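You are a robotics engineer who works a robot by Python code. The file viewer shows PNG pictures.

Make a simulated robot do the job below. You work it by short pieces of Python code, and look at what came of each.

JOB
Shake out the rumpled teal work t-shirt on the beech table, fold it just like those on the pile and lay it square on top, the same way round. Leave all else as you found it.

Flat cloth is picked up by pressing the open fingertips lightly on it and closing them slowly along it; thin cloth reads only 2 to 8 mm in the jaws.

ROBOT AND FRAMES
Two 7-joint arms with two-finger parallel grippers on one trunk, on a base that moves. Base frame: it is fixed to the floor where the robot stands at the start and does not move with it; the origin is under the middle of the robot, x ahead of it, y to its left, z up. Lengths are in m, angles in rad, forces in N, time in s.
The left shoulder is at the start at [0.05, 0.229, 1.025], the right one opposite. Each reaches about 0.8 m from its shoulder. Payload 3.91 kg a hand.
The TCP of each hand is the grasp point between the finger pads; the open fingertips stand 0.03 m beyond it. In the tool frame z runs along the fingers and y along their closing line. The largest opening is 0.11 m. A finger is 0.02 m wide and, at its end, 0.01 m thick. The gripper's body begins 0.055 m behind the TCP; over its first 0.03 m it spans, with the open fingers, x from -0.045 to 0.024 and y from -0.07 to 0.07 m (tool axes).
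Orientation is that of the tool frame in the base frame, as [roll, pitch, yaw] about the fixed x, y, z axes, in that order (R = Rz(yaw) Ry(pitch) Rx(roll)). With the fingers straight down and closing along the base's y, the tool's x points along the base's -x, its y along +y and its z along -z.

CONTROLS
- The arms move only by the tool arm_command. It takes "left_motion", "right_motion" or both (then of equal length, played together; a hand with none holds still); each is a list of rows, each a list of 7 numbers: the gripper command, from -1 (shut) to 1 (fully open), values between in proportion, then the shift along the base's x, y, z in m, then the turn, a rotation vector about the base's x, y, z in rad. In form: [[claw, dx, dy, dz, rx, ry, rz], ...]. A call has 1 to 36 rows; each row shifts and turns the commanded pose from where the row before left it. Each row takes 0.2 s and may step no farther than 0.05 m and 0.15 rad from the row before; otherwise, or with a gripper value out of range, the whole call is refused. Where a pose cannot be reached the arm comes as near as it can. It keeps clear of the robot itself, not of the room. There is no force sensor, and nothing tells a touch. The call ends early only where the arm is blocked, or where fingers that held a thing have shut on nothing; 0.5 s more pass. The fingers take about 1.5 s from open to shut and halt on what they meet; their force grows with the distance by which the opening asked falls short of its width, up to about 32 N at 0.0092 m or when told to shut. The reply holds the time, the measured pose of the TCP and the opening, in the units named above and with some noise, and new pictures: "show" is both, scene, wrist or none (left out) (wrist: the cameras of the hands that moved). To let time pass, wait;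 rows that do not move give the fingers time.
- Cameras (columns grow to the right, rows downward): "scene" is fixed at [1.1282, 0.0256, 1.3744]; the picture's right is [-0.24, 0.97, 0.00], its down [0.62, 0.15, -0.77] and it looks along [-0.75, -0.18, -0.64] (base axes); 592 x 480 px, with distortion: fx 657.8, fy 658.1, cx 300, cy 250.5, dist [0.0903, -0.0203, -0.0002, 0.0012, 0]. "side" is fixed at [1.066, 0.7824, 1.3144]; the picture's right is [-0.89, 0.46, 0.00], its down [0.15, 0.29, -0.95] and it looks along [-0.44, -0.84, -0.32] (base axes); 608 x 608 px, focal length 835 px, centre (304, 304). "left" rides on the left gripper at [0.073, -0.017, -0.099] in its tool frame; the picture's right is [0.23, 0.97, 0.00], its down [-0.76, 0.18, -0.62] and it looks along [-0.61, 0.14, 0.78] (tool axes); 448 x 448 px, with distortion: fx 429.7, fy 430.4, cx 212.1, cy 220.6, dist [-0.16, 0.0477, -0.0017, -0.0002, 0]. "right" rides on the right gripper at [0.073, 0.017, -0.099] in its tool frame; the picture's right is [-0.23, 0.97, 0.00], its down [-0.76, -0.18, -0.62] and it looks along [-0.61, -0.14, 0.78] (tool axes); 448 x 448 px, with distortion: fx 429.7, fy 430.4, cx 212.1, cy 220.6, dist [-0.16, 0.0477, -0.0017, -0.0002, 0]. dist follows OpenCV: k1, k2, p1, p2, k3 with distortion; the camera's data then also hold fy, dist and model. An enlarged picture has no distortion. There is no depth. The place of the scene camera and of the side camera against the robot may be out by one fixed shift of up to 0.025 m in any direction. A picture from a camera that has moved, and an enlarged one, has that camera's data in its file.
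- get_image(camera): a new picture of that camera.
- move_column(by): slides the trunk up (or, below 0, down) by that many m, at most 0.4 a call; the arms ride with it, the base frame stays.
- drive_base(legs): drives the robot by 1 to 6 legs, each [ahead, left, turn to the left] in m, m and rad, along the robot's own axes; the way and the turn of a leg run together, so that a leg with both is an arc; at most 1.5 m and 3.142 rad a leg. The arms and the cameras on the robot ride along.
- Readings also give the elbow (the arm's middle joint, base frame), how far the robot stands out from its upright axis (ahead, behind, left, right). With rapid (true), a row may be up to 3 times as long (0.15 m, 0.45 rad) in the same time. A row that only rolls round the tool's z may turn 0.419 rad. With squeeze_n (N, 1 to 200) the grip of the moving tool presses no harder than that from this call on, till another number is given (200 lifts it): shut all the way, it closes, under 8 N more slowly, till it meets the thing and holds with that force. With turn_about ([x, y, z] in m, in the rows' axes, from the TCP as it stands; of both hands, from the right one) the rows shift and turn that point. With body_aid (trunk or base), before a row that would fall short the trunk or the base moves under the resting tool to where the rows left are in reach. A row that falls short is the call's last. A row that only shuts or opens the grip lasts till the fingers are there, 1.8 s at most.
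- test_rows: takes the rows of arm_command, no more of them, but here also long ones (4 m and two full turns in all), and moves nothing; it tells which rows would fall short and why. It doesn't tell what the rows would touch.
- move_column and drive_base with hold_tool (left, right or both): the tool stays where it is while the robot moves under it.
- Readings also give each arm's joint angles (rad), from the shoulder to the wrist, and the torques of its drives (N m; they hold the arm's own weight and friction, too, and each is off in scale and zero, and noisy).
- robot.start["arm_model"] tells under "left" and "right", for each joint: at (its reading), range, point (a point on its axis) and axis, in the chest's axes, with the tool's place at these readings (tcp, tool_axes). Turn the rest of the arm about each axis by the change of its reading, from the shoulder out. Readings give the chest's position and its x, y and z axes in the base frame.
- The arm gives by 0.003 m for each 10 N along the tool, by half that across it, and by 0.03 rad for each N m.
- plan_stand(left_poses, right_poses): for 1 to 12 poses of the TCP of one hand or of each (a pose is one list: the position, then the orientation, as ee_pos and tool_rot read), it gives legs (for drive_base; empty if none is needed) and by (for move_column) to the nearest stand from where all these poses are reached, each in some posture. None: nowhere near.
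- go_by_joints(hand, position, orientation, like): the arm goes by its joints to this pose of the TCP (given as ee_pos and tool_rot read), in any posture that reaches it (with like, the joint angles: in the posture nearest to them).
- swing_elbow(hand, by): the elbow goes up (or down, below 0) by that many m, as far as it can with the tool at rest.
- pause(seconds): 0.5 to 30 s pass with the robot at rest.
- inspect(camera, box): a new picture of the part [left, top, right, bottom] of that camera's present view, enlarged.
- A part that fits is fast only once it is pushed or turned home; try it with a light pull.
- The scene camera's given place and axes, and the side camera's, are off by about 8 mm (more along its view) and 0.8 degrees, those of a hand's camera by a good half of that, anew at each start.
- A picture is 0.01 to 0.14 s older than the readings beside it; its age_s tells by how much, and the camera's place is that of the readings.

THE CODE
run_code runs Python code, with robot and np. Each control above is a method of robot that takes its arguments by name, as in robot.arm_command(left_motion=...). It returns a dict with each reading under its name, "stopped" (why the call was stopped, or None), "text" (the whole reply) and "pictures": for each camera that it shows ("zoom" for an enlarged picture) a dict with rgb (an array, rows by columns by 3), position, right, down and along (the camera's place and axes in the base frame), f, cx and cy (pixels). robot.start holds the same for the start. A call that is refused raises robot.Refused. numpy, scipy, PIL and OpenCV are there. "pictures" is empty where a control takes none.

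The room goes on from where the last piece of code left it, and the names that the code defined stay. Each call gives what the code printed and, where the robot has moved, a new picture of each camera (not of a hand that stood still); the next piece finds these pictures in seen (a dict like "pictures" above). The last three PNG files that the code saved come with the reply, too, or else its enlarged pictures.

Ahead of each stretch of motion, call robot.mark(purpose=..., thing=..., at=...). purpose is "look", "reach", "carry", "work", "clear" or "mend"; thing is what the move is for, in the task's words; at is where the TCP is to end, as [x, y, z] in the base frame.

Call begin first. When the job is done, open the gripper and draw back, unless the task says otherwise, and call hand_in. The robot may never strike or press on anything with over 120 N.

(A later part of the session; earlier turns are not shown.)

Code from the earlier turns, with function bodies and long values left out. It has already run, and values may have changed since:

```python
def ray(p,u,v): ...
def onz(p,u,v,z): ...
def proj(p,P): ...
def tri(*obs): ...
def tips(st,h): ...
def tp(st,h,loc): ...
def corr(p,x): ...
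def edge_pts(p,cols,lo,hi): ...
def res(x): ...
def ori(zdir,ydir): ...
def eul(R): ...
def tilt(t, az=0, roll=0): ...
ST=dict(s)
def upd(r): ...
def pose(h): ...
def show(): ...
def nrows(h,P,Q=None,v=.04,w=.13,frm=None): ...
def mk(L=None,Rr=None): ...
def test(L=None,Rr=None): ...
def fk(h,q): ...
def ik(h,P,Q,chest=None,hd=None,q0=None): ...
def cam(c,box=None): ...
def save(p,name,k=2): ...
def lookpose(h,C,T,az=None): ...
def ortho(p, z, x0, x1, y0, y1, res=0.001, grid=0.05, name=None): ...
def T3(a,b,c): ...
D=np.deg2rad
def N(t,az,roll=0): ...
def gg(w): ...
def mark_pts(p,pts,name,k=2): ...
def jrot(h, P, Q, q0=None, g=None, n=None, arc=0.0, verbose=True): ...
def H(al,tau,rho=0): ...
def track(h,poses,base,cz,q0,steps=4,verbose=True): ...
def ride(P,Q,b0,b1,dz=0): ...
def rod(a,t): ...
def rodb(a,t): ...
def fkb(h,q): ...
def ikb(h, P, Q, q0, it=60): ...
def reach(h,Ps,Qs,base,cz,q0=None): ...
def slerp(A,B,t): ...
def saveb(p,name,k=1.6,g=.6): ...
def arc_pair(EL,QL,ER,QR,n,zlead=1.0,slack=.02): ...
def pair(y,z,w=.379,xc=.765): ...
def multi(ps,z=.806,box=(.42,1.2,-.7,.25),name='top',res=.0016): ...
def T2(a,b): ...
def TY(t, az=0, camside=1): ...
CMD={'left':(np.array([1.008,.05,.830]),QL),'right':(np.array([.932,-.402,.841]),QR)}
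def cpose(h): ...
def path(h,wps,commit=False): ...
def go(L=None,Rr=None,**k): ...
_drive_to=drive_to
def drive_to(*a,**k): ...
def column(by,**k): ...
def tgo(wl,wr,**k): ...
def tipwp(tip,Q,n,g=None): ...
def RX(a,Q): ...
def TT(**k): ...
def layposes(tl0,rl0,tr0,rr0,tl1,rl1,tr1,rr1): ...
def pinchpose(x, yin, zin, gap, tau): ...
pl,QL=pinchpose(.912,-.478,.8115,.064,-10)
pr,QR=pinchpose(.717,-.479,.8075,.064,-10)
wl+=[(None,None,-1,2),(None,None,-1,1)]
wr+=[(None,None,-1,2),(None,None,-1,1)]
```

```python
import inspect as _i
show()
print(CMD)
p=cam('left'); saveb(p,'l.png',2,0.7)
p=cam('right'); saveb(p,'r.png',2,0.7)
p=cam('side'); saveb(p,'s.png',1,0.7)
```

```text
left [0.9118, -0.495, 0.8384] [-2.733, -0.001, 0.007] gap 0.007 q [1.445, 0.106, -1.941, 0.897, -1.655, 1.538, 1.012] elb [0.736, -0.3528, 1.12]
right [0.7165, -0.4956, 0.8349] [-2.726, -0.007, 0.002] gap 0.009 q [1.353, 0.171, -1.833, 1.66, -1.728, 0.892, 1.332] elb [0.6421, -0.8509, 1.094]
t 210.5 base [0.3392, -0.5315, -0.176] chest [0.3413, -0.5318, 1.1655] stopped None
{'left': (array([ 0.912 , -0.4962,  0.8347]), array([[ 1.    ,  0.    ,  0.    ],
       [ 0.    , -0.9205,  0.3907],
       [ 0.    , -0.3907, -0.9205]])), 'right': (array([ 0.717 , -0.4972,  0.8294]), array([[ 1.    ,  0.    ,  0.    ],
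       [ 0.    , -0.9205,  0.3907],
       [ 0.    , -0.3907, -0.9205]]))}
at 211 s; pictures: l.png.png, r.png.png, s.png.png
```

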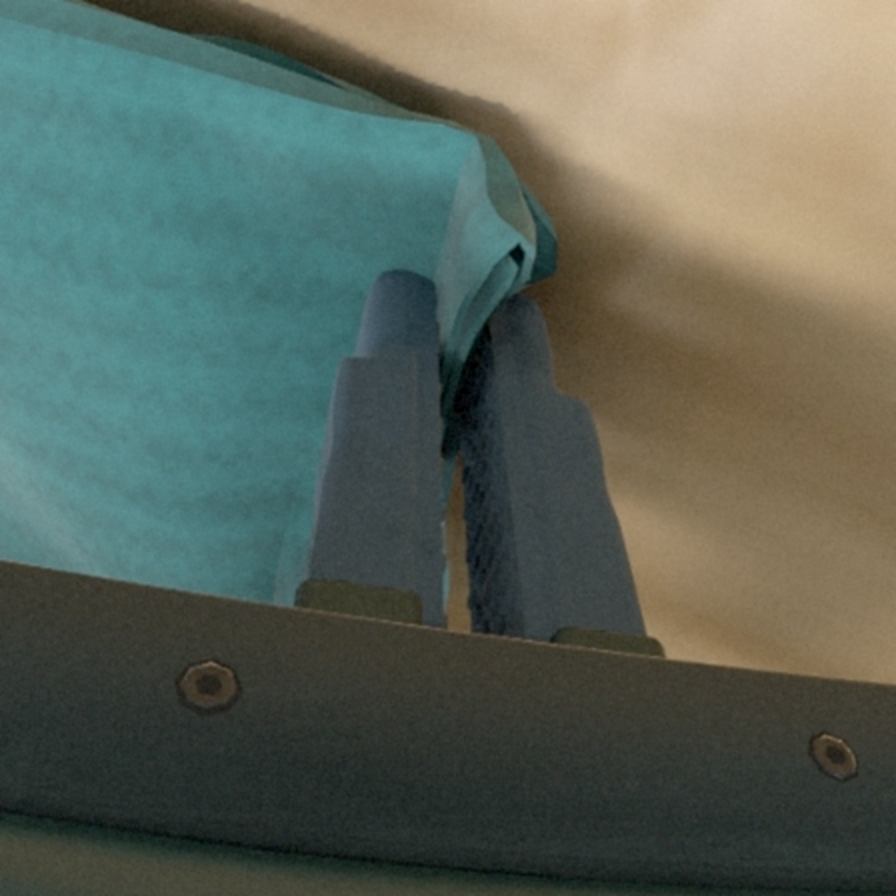

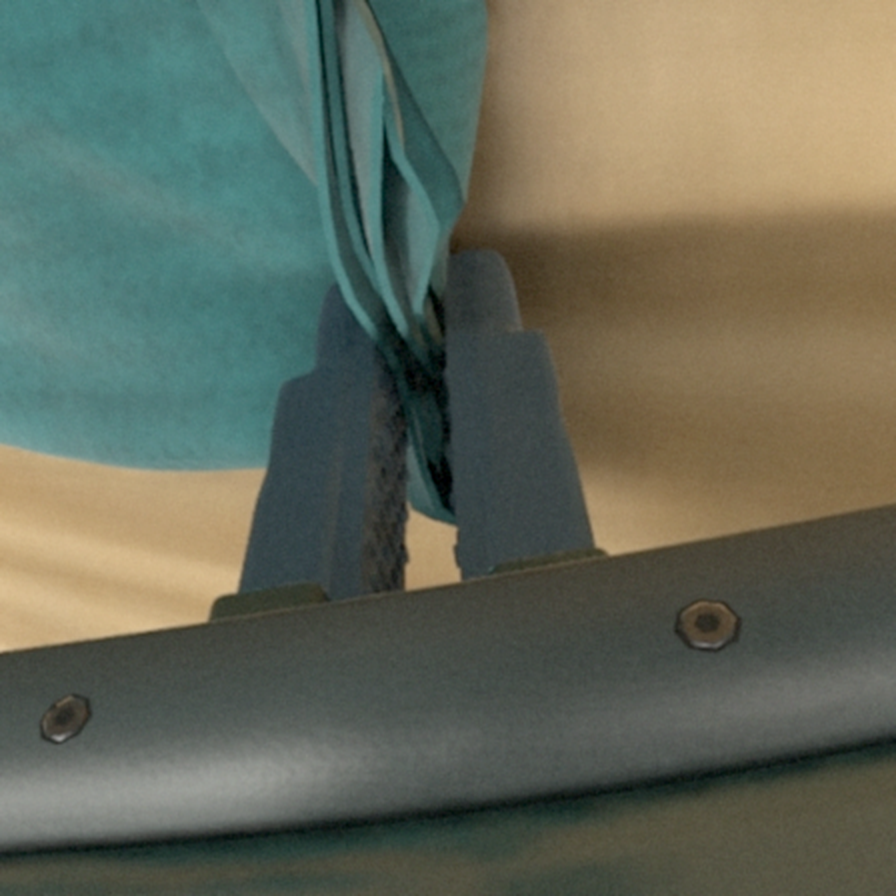

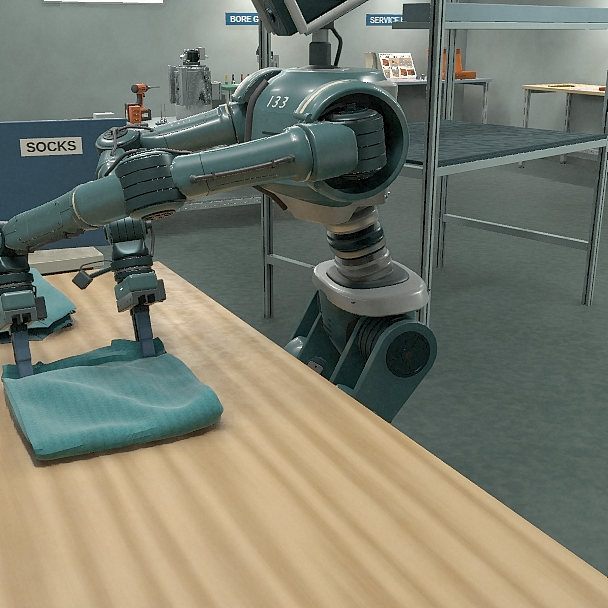

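```python
robot.mark(purpose='carry',thing='teal work t-shirt',at=[0.912,-0.488,0.878])
Q=H(0,-23,0)
tgo([([0.912,-0.488,0.878],Q,-1,4)],[([0.717,-0.489,0.873],Q,-1,4)])
p=cam('left'); saveb(p,'l',2,0.7)
p=cam('right'); saveb(p,'r',2,0.7)
p=cam('side',[0,280,240,480]); saveb(p,'s',1.5,0.7)
```

```text
TEST every row is in reach
left [0.9119, -0.4884, 0.8786] [-2.744, -0.002, 0.006] gap 0.0059 q [1.527, 0.175, -1.915, 1.016, -1.63, 1.59, 1.033] elb [0.74, -0.333, 1.145]
right [0.7164, -0.4895, 0.8738] [-2.742, -0.005, 0.0] gap 0.0076 q [1.421, 0.162, -1.782, 1.703, -1.679, 0.967, 1.372] elb [0.6481, -0.8489, 1.1149]
t 211.7 base [0.3392, -0.5315, -0.176] chest [0.3425, -0.5317, 1.1653] stopped None
at 212 s; pictures: scene, right, left, side, l.png, r.png, s.png
```

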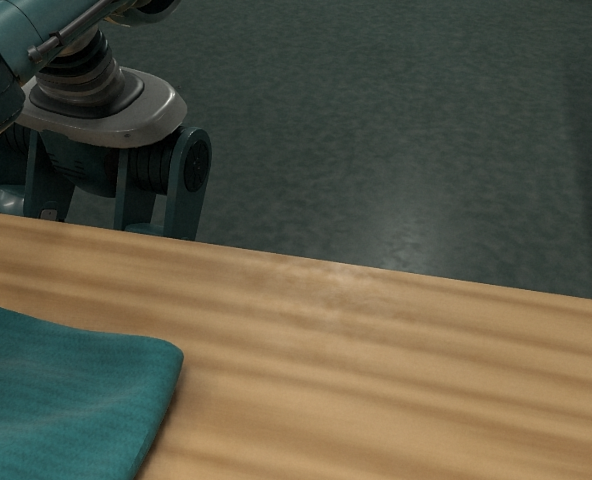

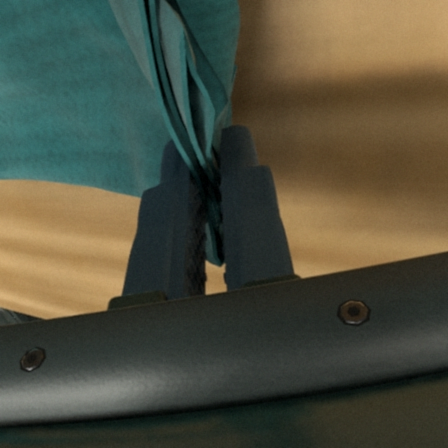

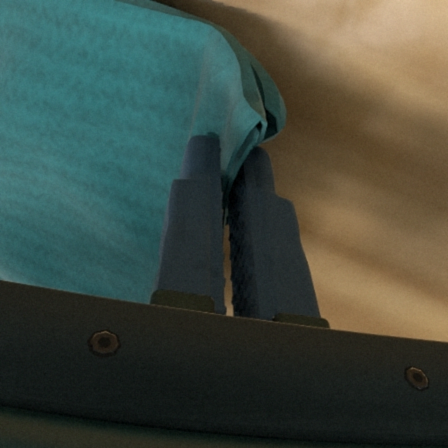

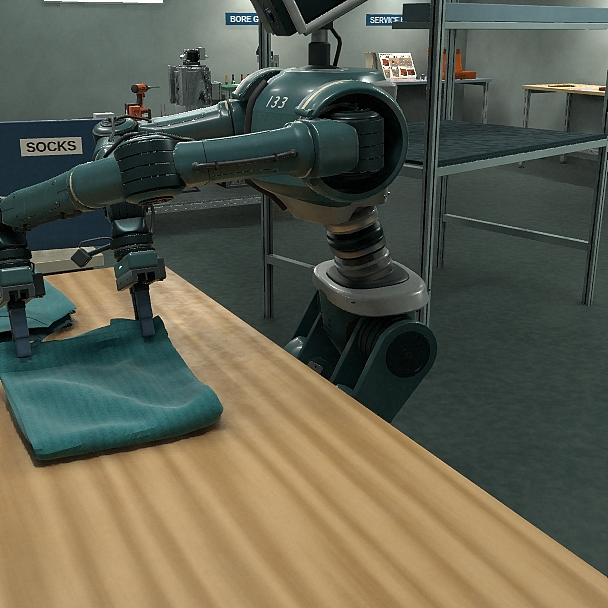

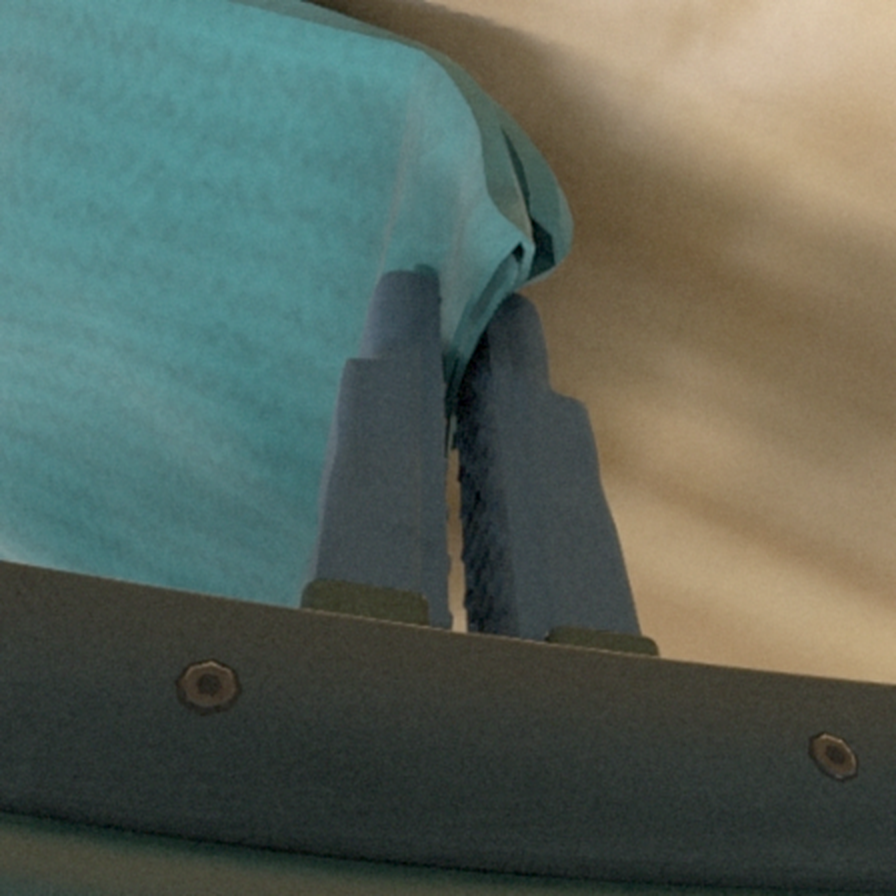

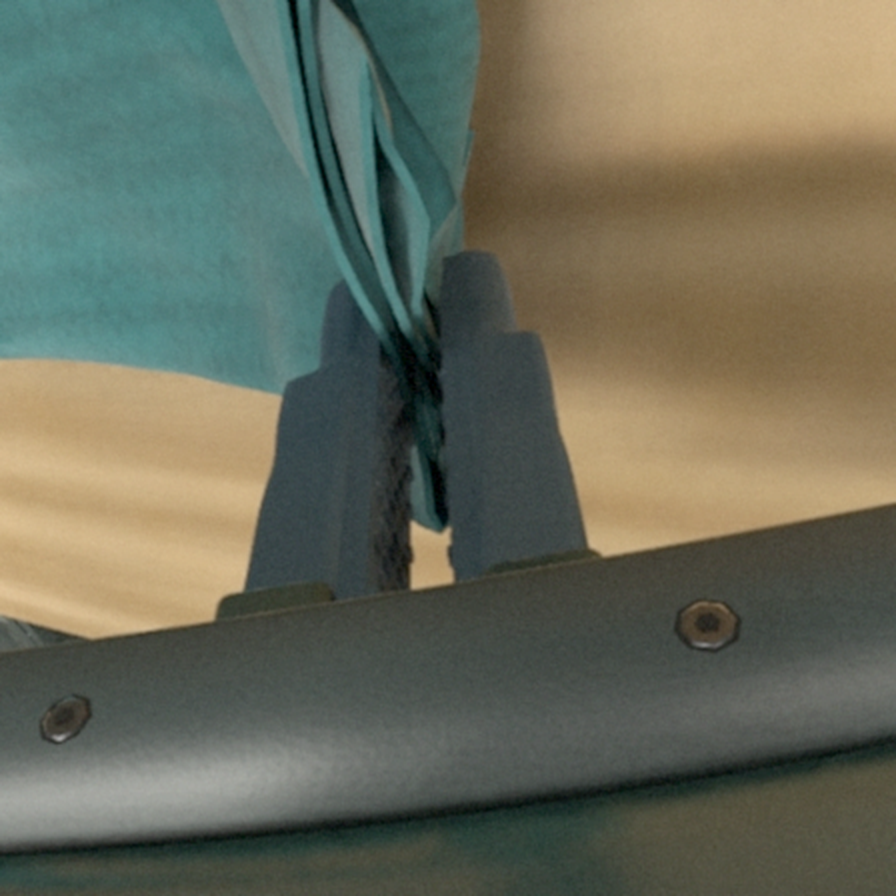

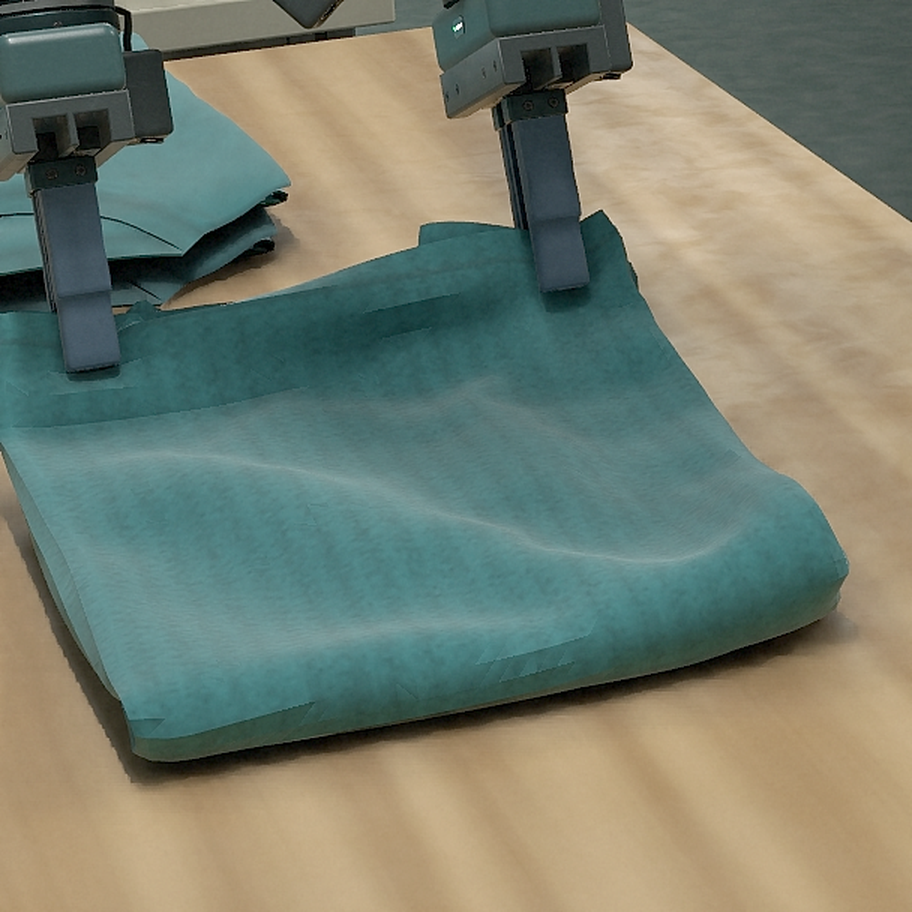

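```python
p=cam('left',[180,60,330,240]); saveb(p,'l',1.8,0.55)
p=cam('right',[150,80,290,290]); saveb(p,'r',1.8,0.55)
p=cam('side',[0,300,100,400]); saveb(p,'s',1.3,0.6)
```

```text
at 212 s; pictures: l.png, r.png, s.png
```

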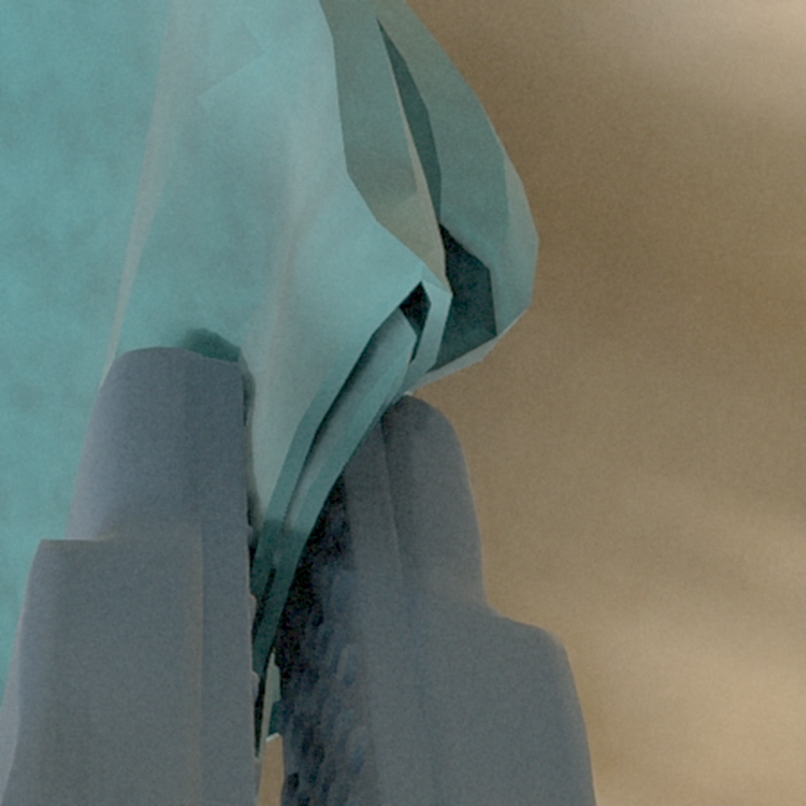

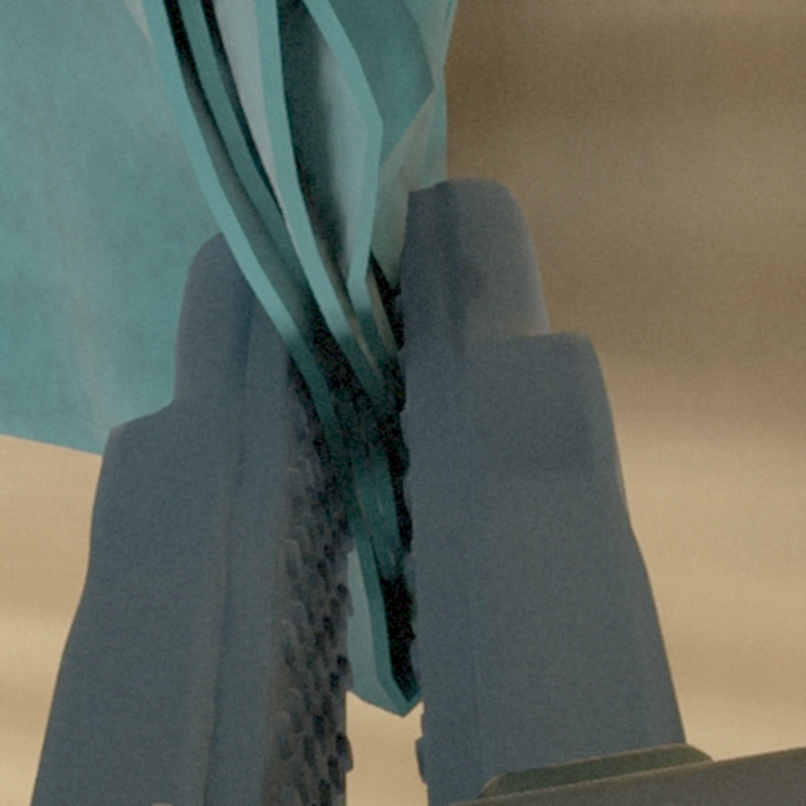

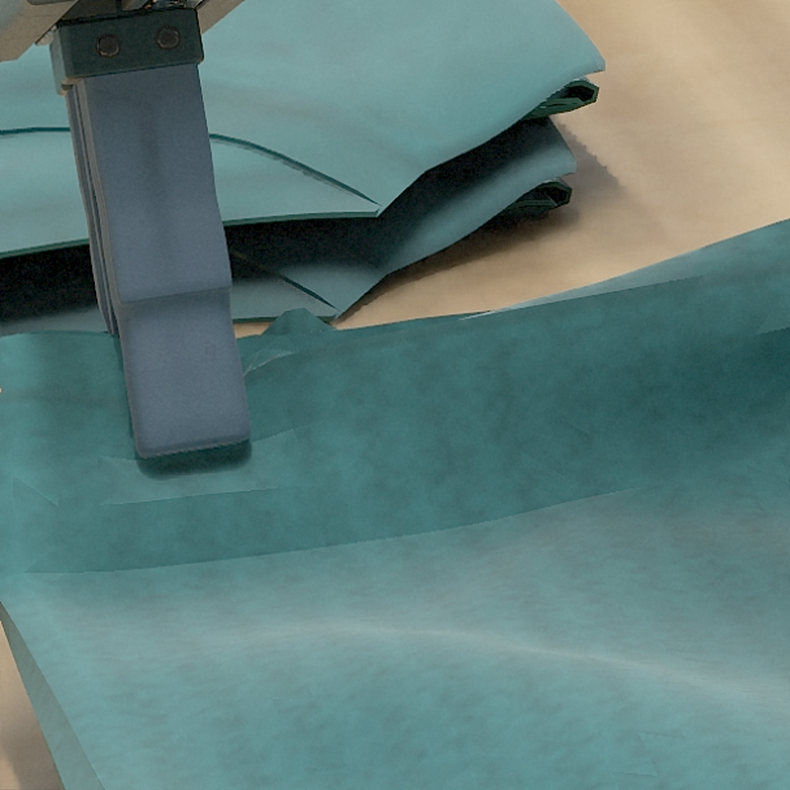

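```python
def lw(sg,xc,y,z,tau,rho,n,al=0):
    return tipwp([xc+sg*.0975,y,z],H(al,tau,rho),n,-1)
wl=[lw(1,.8145,-.452,.93,-17,2,4),lw(1,.8145,-.425,1.01,-8,5,4),lw(1,.8145,-.405,1.09,2,9,4),lw(1,.8145,-.405,1.18,12,13,5)]
wr=[lw(-1,.8145,-.452,.93,-18,1,4),lw(-1,.8145,-.425,1.01,-12,2,4),lw(-1,.8145,-.405,1.09,-6,3,4),lw(-1,.8145,-.405,1.18,0,5,5)]
t=test(wl,wr);print(t['text'][:600])
for h,w in(('left',wl),('right',wr)):
    q,err,cl,el=reach(h,[a[0] for a in w],[a[1] for a in w],ST['base'] if 'base' in ST else (0.339,-0.5315,-0.176),1.165)
    print(h,np.round(q,2),err,cl,el)
```

```text
TEST every row is in reach
every row is in reach
left [[ 1.79  0.33 -2.04  1.25 -1.42  1.51  1.03]
 [ 1.94  0.54 -1.95  1.42 -1.38  1.51  0.98]
 [ 2.06  0.7  -1.85  1.47 -1.31  1.53  0.92]
 [ 2.16  0.75 -1.74  1.41 -1.22  1.56  0.88]] [0. 0. 0. 0.] [0.2216 0.2403 0.2526 0.2544] [[ 0.7321 -0.2837  1.2218]
 [ 0.709  -0.2196  1.2579]
 [ 0.6807 -0.1723  1.2767]
 [ 0.6622 -0.1571  1.2951]]
right [[ 1.75  0.01 -1.83  1.66 -1.37  0.99  1.42]
 [ 1.93 -0.12 -1.73  1.52 -1.2   1.19  1.41]
 [ 2.09 -0.25 -1.64  1.29 -1.06  1.42  1.34]
 [ 2.27 -0.34 -1.57  1.03 -0.97  1.66  1.23]] [0.     0.     0.     0.0029] [0.1513 0.1398 0.1274 0.106 ] [[ 0.6521 -0.8042  1.216 ]
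 [ 0.6411 -0.7603  1.2682]
 [ 0.6179 -0.7155  1.3106]
 [ 0.5854 -0.6834  1.3477]]
at 212 s; pictures: scene, side
```

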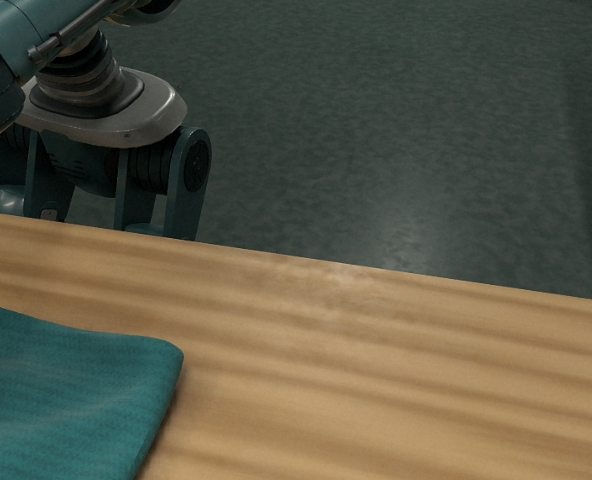

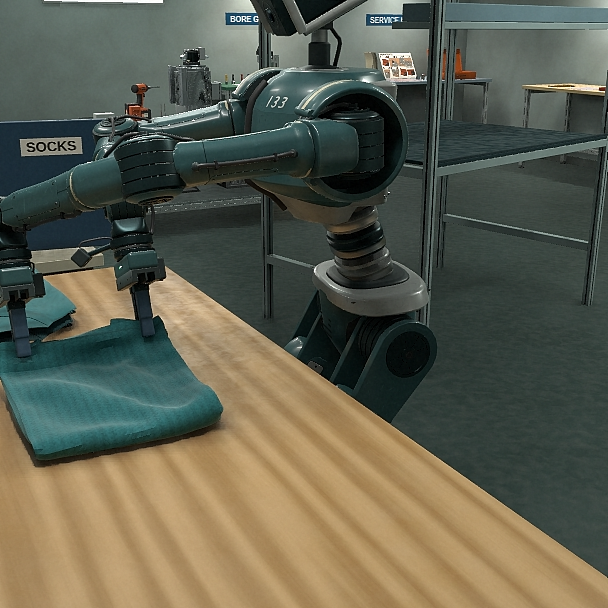

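```python
wl=[lw(1,.8145,-.452,.93,-17,1,4),lw(1,.8145,-.425,1.01,-8,3,4),lw(1,.8145,-.405,1.09,2,5,4),lw(1,.8145,-.42,1.175,12,8,5)]
wr=[lw(-1,.8145,-.452,.93,-18,1,4),lw(-1,.8145,-.425,1.01,-12,2,4),lw(-1,.8145,-.405,1.09,-6,3,4),lw(-1,.8145,-.42,1.175,0,5,5)]
robot.mark(purpose='carry',thing='teal work t-shirt',at=[0.908,-0.414,1.204])
tgo(wl,wr)
p=cam('side'); saveb(p,'s',1.5,0.7)
```

```text
TEST every row is in reach
left [0.9073, -0.4146, 1.2041] [2.93, -0.131, 0.026] gap 0.0056 q [1.993, 0.681, -1.513, 1.318, -1.288, 1.716, 0.89] elb [0.6888, -0.177, 1.27]
right [0.7147, -0.4208, 1.2046] [-3.136, -0.085, 0.0] gap 0.0076 q [2.154, -0.291, -1.442, 1.114, -1.127, 1.735, 1.307] elb [0.6091, -0.701, 1.3271]
t 215.7 base [0.3392, -0.5315, -0.176] chest [0.3426, -0.5319, 1.165] stopped None
at 216 s; pictures: scene, right, left, side, s.png
```

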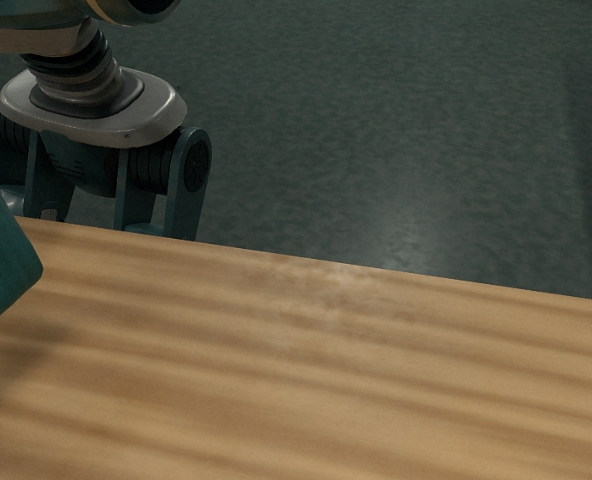

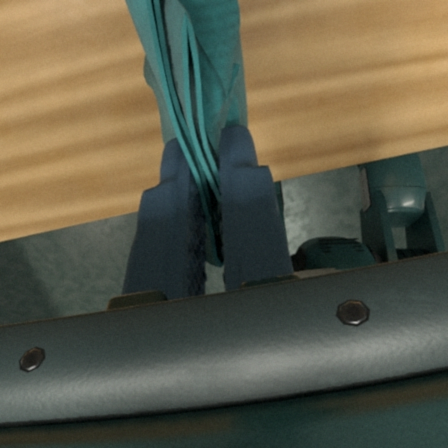

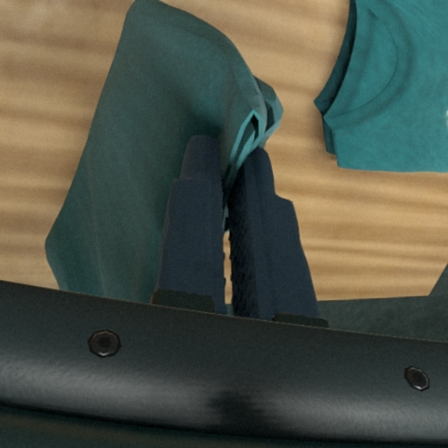

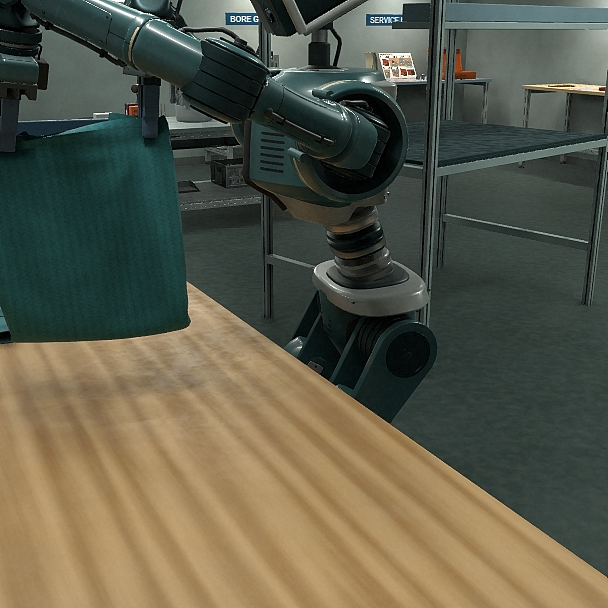

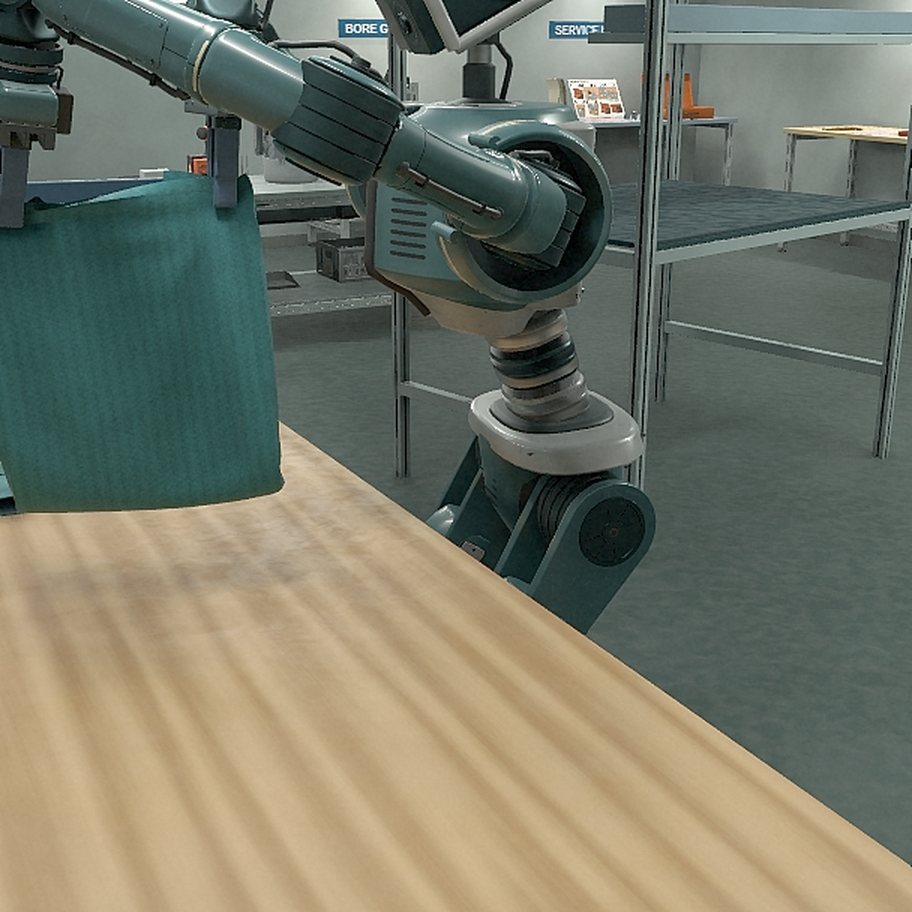

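```python
ps=cam('side');pl=cam('left');pr=cam('right');psc=cam('scene')
saveb(pl,'l',2,.7)
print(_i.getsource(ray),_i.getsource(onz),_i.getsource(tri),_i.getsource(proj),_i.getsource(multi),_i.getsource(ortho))
saveb(cam('side',[0,90,270,360]),'s',1.5,.7)
saveb(psc,'c',1.5,.7)
```

```text
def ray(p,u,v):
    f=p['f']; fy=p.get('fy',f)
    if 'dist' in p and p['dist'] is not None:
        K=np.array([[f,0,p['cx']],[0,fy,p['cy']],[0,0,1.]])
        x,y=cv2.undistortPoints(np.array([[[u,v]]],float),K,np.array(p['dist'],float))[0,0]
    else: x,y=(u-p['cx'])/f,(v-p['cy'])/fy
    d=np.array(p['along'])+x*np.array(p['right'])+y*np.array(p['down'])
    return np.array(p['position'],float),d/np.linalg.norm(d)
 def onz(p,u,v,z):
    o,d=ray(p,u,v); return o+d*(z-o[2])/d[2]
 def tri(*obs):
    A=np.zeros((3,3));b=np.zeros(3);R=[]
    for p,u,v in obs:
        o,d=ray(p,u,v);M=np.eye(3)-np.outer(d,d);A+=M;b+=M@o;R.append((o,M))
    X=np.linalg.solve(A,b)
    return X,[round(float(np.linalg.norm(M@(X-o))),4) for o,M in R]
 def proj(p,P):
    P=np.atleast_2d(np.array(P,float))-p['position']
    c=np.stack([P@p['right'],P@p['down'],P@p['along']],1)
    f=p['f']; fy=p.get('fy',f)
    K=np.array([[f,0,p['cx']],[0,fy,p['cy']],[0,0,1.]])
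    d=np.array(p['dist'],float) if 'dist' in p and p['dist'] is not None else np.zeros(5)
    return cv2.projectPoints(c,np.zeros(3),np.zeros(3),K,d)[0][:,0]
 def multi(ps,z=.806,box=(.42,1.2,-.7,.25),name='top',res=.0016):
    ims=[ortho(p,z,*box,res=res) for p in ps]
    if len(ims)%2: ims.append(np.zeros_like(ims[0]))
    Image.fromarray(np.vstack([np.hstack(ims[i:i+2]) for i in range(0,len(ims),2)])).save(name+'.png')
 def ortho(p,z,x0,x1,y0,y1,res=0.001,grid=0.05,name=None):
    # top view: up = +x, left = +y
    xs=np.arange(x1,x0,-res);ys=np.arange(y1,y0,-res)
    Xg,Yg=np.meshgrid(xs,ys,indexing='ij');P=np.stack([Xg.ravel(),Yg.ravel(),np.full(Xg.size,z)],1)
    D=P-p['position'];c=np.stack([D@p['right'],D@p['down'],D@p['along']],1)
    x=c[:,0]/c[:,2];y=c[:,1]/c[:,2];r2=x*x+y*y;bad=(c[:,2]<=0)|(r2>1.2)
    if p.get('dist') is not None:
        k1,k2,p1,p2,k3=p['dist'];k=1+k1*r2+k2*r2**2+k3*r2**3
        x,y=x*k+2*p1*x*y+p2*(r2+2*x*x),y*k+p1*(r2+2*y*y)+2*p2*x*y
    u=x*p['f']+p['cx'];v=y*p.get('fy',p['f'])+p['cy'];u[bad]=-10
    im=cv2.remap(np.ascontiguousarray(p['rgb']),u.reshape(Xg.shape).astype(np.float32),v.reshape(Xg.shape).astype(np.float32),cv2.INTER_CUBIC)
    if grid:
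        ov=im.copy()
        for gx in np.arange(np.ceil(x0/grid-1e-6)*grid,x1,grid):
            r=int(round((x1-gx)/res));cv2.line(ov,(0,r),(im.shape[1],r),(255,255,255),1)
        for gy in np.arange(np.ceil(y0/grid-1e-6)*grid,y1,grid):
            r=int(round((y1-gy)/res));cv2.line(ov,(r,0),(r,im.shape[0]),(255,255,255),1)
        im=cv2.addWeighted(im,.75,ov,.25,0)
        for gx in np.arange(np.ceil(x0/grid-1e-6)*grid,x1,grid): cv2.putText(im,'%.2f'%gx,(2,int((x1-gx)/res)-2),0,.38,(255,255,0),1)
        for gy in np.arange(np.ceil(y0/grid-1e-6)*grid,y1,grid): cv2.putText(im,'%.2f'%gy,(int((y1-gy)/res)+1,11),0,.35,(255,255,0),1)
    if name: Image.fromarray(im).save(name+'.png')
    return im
at 217 s; pictures: l.png, s.png, c.png
```

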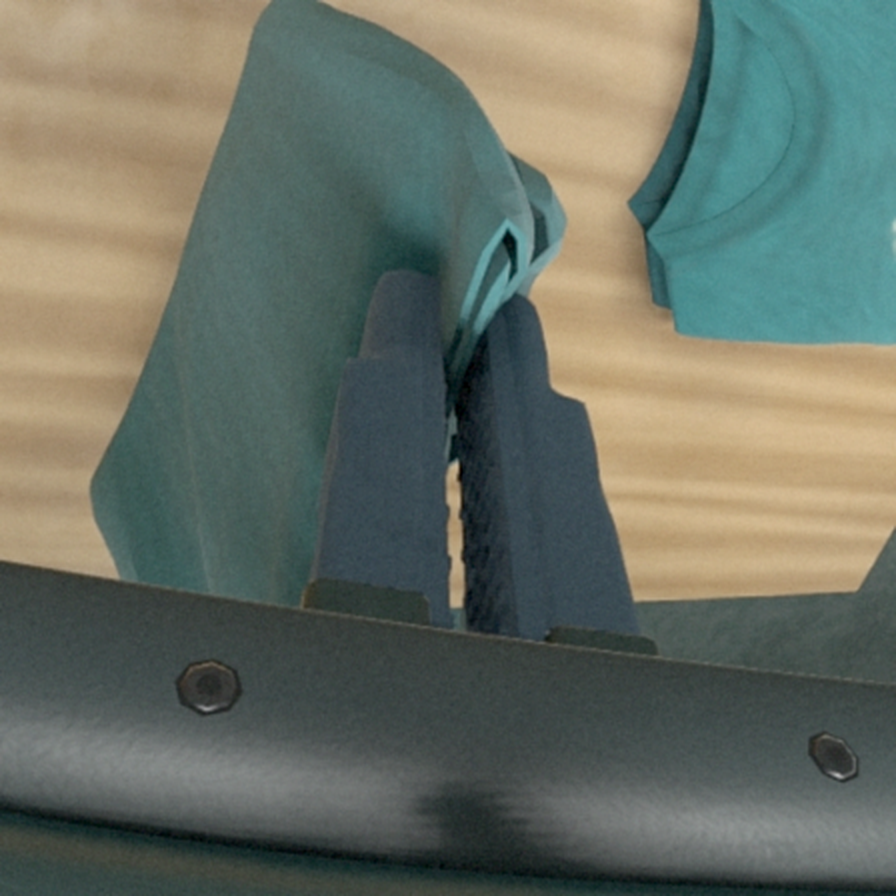

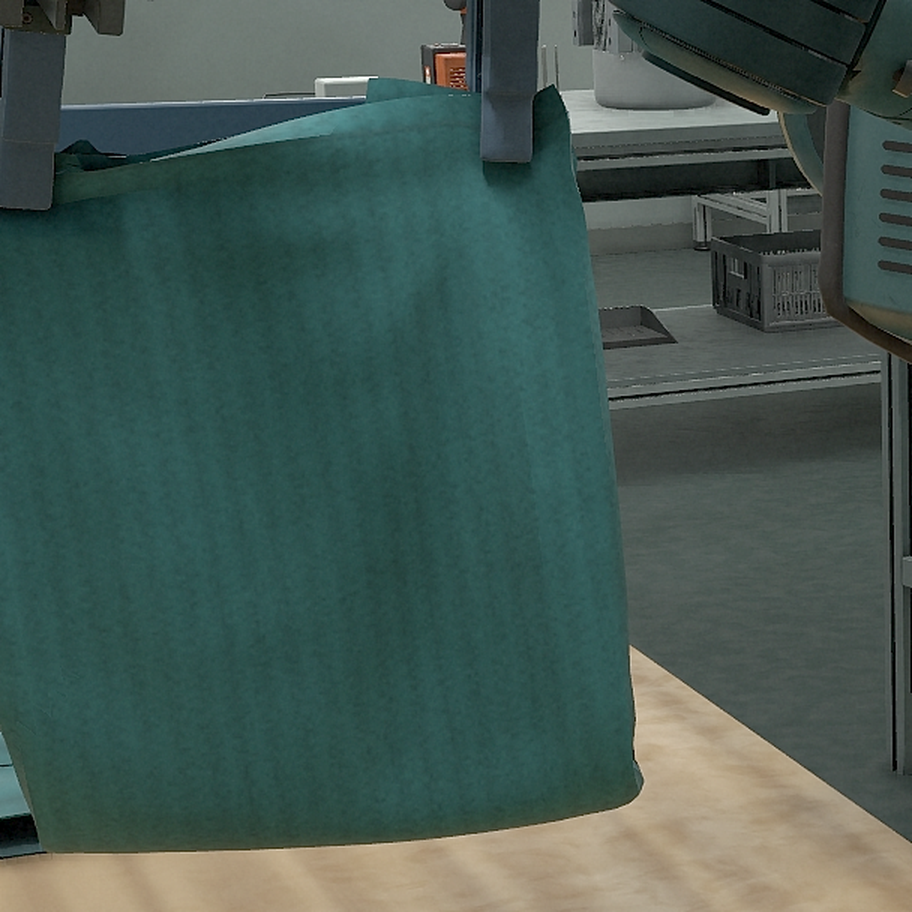

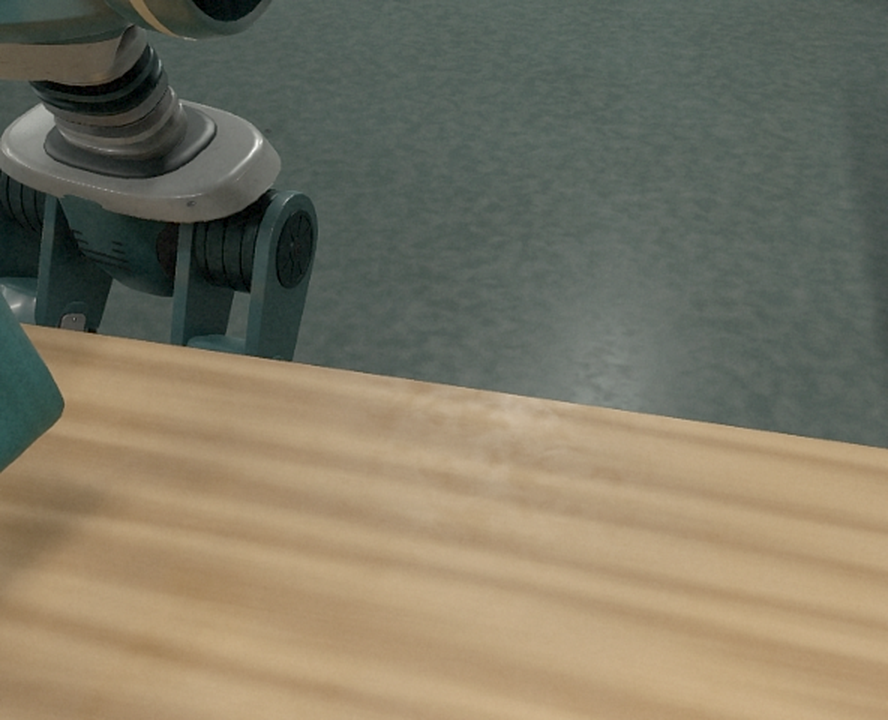

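```python
k=270/912
def S(u,v): return (ps,u*k,90+v*k)
print('near bottom',tri(S(642,790),(psc,64/1.5,405/1.5)))
print('near bottom',tri(S(642,790),(pl,92/2,490/2)))
print('far bottom',tri(S(45,852),(pl,275/2,0)))
def ony(p,u,v,y):
    o,d=ray(p,u,v); return o+d*(y-o[1])/d[1]
for n,uv in dict(rt=(507,162),hemc=(553,86),shc=(575,170),neckR=(372,78),neckL=(82,140),ltip=(25,209),b1=(200,852),b2=(400,842),b3=(600,812)).items():
    print(n,ony(*S(*uv),-.42).round(4))
for n,uv,z in (('near shoulder',(675,332),.829),('near neck tip',(646,232),.832)):
    print(n,onz(pl,uv[0]/2,uv[1]/2,z).round(4))
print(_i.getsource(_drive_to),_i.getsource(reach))
```

```text
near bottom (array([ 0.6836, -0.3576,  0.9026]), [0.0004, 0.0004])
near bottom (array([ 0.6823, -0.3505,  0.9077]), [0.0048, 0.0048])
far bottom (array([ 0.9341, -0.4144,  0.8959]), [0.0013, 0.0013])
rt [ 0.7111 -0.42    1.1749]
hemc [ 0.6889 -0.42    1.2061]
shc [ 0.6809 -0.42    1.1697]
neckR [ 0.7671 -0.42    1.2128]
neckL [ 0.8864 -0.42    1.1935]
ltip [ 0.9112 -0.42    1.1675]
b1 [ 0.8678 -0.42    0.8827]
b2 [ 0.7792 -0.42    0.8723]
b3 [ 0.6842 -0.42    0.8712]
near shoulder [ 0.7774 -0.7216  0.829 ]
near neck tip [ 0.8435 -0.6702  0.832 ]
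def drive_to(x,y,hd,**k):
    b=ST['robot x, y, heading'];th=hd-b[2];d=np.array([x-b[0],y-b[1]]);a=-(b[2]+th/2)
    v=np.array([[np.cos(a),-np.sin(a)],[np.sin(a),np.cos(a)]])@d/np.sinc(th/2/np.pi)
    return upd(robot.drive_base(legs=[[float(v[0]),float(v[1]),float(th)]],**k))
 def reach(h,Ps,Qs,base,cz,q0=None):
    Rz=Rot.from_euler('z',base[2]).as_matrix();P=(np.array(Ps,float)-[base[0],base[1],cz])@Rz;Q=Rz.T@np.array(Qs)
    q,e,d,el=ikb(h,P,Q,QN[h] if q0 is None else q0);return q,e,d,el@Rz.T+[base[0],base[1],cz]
at 217 s; pictures: none, as the robot has not moved
```

```python
print(robot.start['stands out'])
for c in ('scene','side'):
    saveb(robot.start['pictures'][c],'st_'+c,1.5,.55)
saveb(cam('right'),'r',2,.5)
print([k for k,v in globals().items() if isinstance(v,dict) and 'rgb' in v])
```

```text
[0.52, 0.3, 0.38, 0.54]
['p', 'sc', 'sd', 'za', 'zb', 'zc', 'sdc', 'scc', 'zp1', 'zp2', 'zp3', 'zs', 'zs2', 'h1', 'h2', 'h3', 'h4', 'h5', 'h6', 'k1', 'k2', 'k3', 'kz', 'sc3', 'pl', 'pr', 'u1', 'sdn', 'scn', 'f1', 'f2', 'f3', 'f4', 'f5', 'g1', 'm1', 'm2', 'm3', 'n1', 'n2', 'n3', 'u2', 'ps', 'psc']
at 217 s; pictures: st_scene.png, st_side.png, r.png
```

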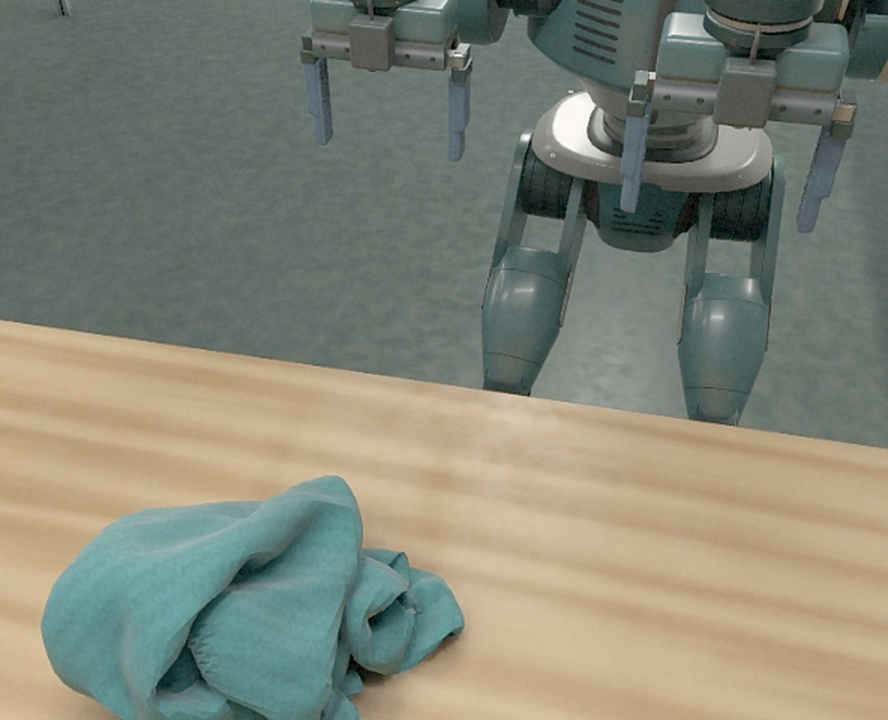

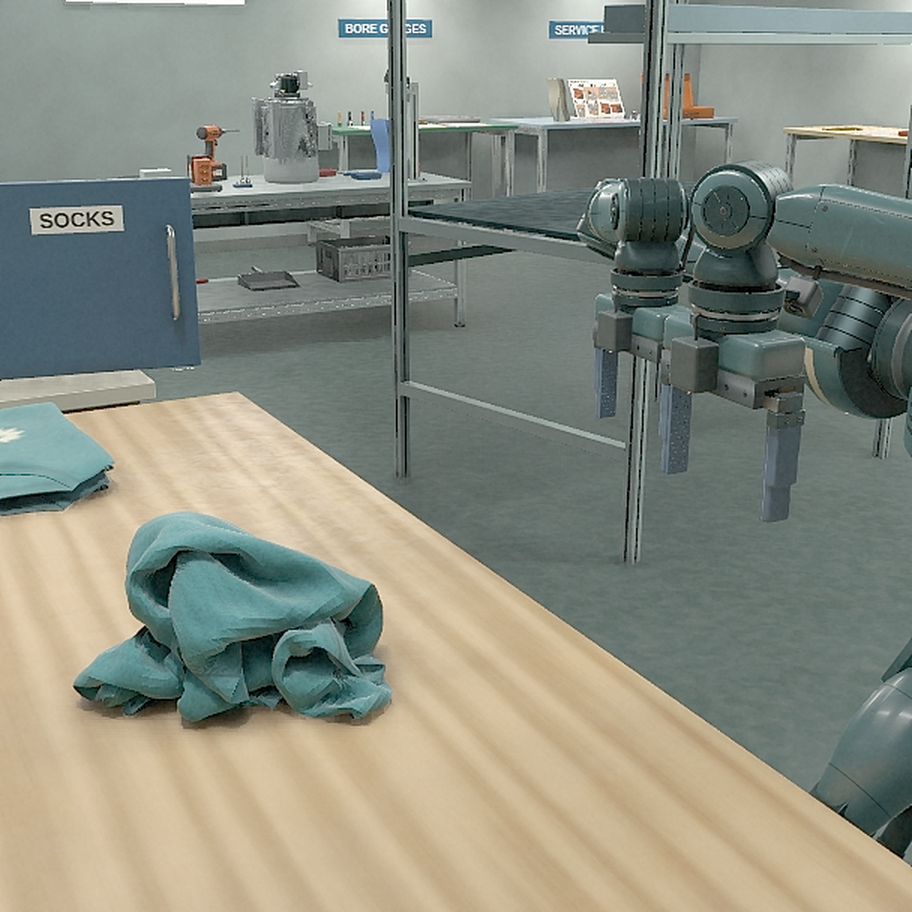

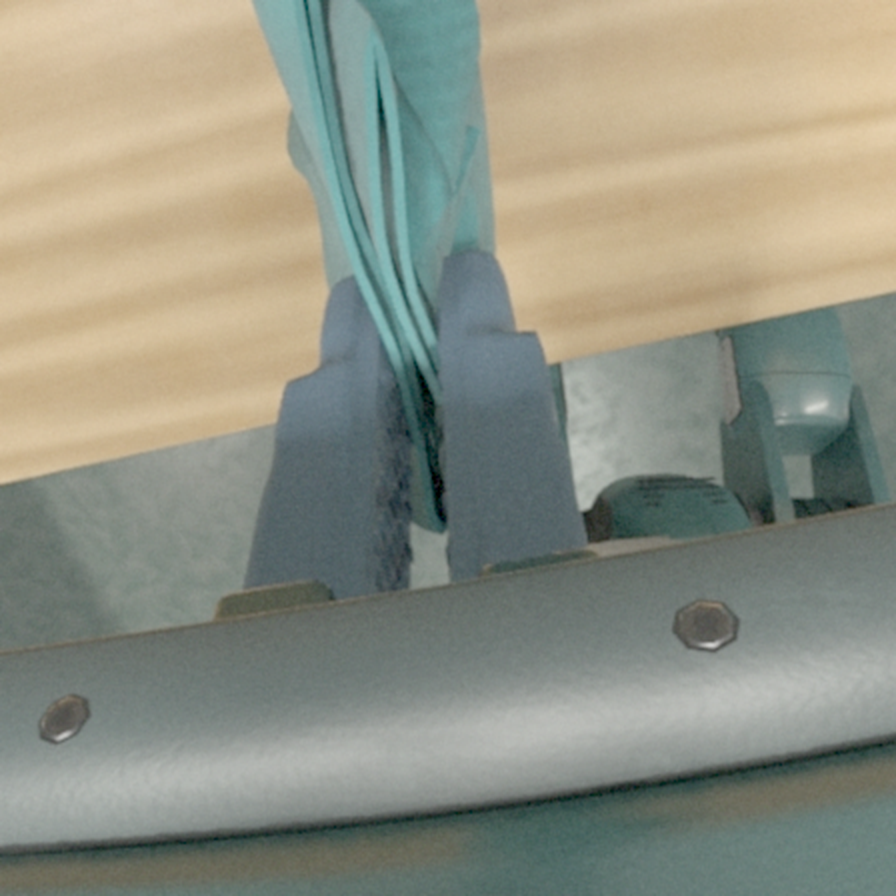

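```python
def okset(h,tip,taus,rhos,base,cz):
    G=[(t,r) for t in taus for r in rhos];Qs=[H(3.4,t,r) for t,r in G];Ps=[np.array(tip)-Q[:,2]*.03 for Q in Qs]
    q,e,d,el=reach(h,Ps,Qs,base,cz,np.array(ST[h+'_joint angles']))
    return [g for g,ee,dd in zip(G,e,d) if ee<.001 and dd>.01]
T=range(0,65,5)
for by,hd in ((-.73,-10),(-.72,-16),(-.70,-22),(-.68,-28)):
  for cz in (1.12,1.165,1.21):
    b=(.355,by,D(hd));o=[]
    for h,tip,rh in (('left',(1.017,-1.01,1.135),(10,20,30)),('right',(.822,-1.05,1.135),(0,10)),('left',(1.0,-.74,.86),(0,10,20)),('right',(.805,-.75,.86),(0,10))):
        s=okset(h,tip,T,rh,b,cz)
        o.append({r:(min([t for t,rr in s if rr==r]),max([t for t,rr in s if rr==r])) for r in rh if any(rr==r for t,rr in s)})
    print(by,hd,cz,o)
```

```text
-0.73 -10 1.12 [{20: (55, 60), 30: (45, 60)}, {0: (0, 60), 10: (0, 60)}, {0: (0, 60), 10: (0, 60), 20: (0, 60)}, {0: (0, 30), 10: (0, 35)}]
-0.73 -10 1.165 [{20: (50, 60), 30: (40, 60)}, {0: (0, 60), 10: (0, 60)}, {0: (0, 60), 10: (0, 60), 20: (0, 60)}, {0: (0, 30), 10: (0, 35)}]
-0.73 -10 1.21 [{20: (45, 60), 30: (40, 60)}, {0: (0, 60), 10: (0, 60)}, {0: (5, 60), 10: (0, 60), 20: (0, 60)}, {0: (0, 30), 10: (0, 35)}]
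-0.72 -16 1.12 [{10: (60, 60), 20: (45, 60), 30: (40, 60)}, {0: (0, 60), 10: (0, 60)}, {0: (0, 60), 10: (0, 60), 20: (0, 60)}, {0: (0, 25), 10: (0, 30)}]
-0.72 -16 1.165 [{10: (55, 60), 20: (40, 60), 30: (35, 60)}, {0: (0, 60), 10: (0, 60)}, {0: (0, 60), 10: (0, 60), 20: (0, 60)}, {0: (0, 20), 10: (0, 30)}]
-0.72 -16 1.21 [{10: (50, 60), 20: (40, 60), 30: (30, 60)}, {0: (0, 60), 10: (0, 60)}, {0: (0, 60), 10: (0, 60), 20: (0, 60)}, {0: (0, 20), 10: (0, 30)}]
-0.7 -22 1.12 [{10: (50, 60), 20: (40, 60), 30: (35, 60)}, {0: (0, 60), 10: (0, 60)}, {0: (0, 60), 10: (0, 60), 20: (0, 60)}, {0: (0, 15), 10: (0, 25)}]
-0.7 -22 1.165 [{10: (50, 60), 20: (35, 60), 30: (30, 60)}, {0: (0, 60), 10: (0, 60)}, {0: (0, 60), 10: (0, 60), 20: (0, 60)}, {0: (0, 15), 10: (0, 25)}]
-0.7 -22 1.21 [{10: (45, 60), 20: (35, 60), 30: (25, 60)}, {0: (0, 60), 10: (0, 60)}, {0: (0, 60), 10: (0, 60), 20: (0, 60)}, {0: (0, 15), 10: (0, 25)}]
-0.68 -28 1.12 [{10: (45, 60), 20: (40, 60), 30: (30, 60)}, {0: (0, 60), 10: (0, 60)}, {0: (0, 60), 10: (0, 60), 20: (0, 60)}, {0: (0, 10), 10: (0, 20)}]
-0.68 -28 1.165 [{10: (40, 60), 20: (35, 60), 30: (25, 60)}, {0: (0, 60), 10: (0, 60)}, {0: (0, 60), 10: (0, 60), 20: (0, 60)}, {0: (0, 10), 10: (0, 20)}]
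-0.68 -28 1.21 [{10: (40, 60), 20: (30, 60), 30: (20, 60)}, {0: (0, 60), 10: (0, 60)}, {0: (0, 60), 10: (0, 60), 20: (0, 60)}, {0: (0, 5), 10: (0, 15)}]
at 217 s; pictures: none, as the robot has not moved
```

```python
robot.mark(purpose='carry',thing='teal work t-shirt',at=[0.927,-0.63,1.204])
r=drive_to(.355,-.725,D(-12));show();print(r['stopped'])
pl=cam('left');saveb(pl,'l',2,.7)
```

```text
left [0.9258, -0.5937, 1.2039] [2.932, -0.131, -0.002] gap 0.0056 q [1.991, 0.681, -1.513, 1.316, -1.29, 1.714, 0.89] elb [0.7139, -0.3509, 1.2701]
right [0.733, -0.5946, 1.2046] [3.14, -0.089, -0.03] gap 0.0076 q [2.155, -0.295, -1.443, 1.108, -1.129, 1.738, 1.304] elb [0.6177, -0.8699, 1.3281]
t 223.2 base [0.3575, -0.6923, -0.202] chest [0.3573, -0.6946, 1.165] stopped stopped in leg 1: the robot was blocked (the scanner: something stands in the base's way); the commanded pose is now the measured one
stopped in leg 1: the robot was blocked (the scanner: something stands in the base's way); the commanded pose is now the measured one
at 223 s; pictures: scene, right, left, side, l.png
```

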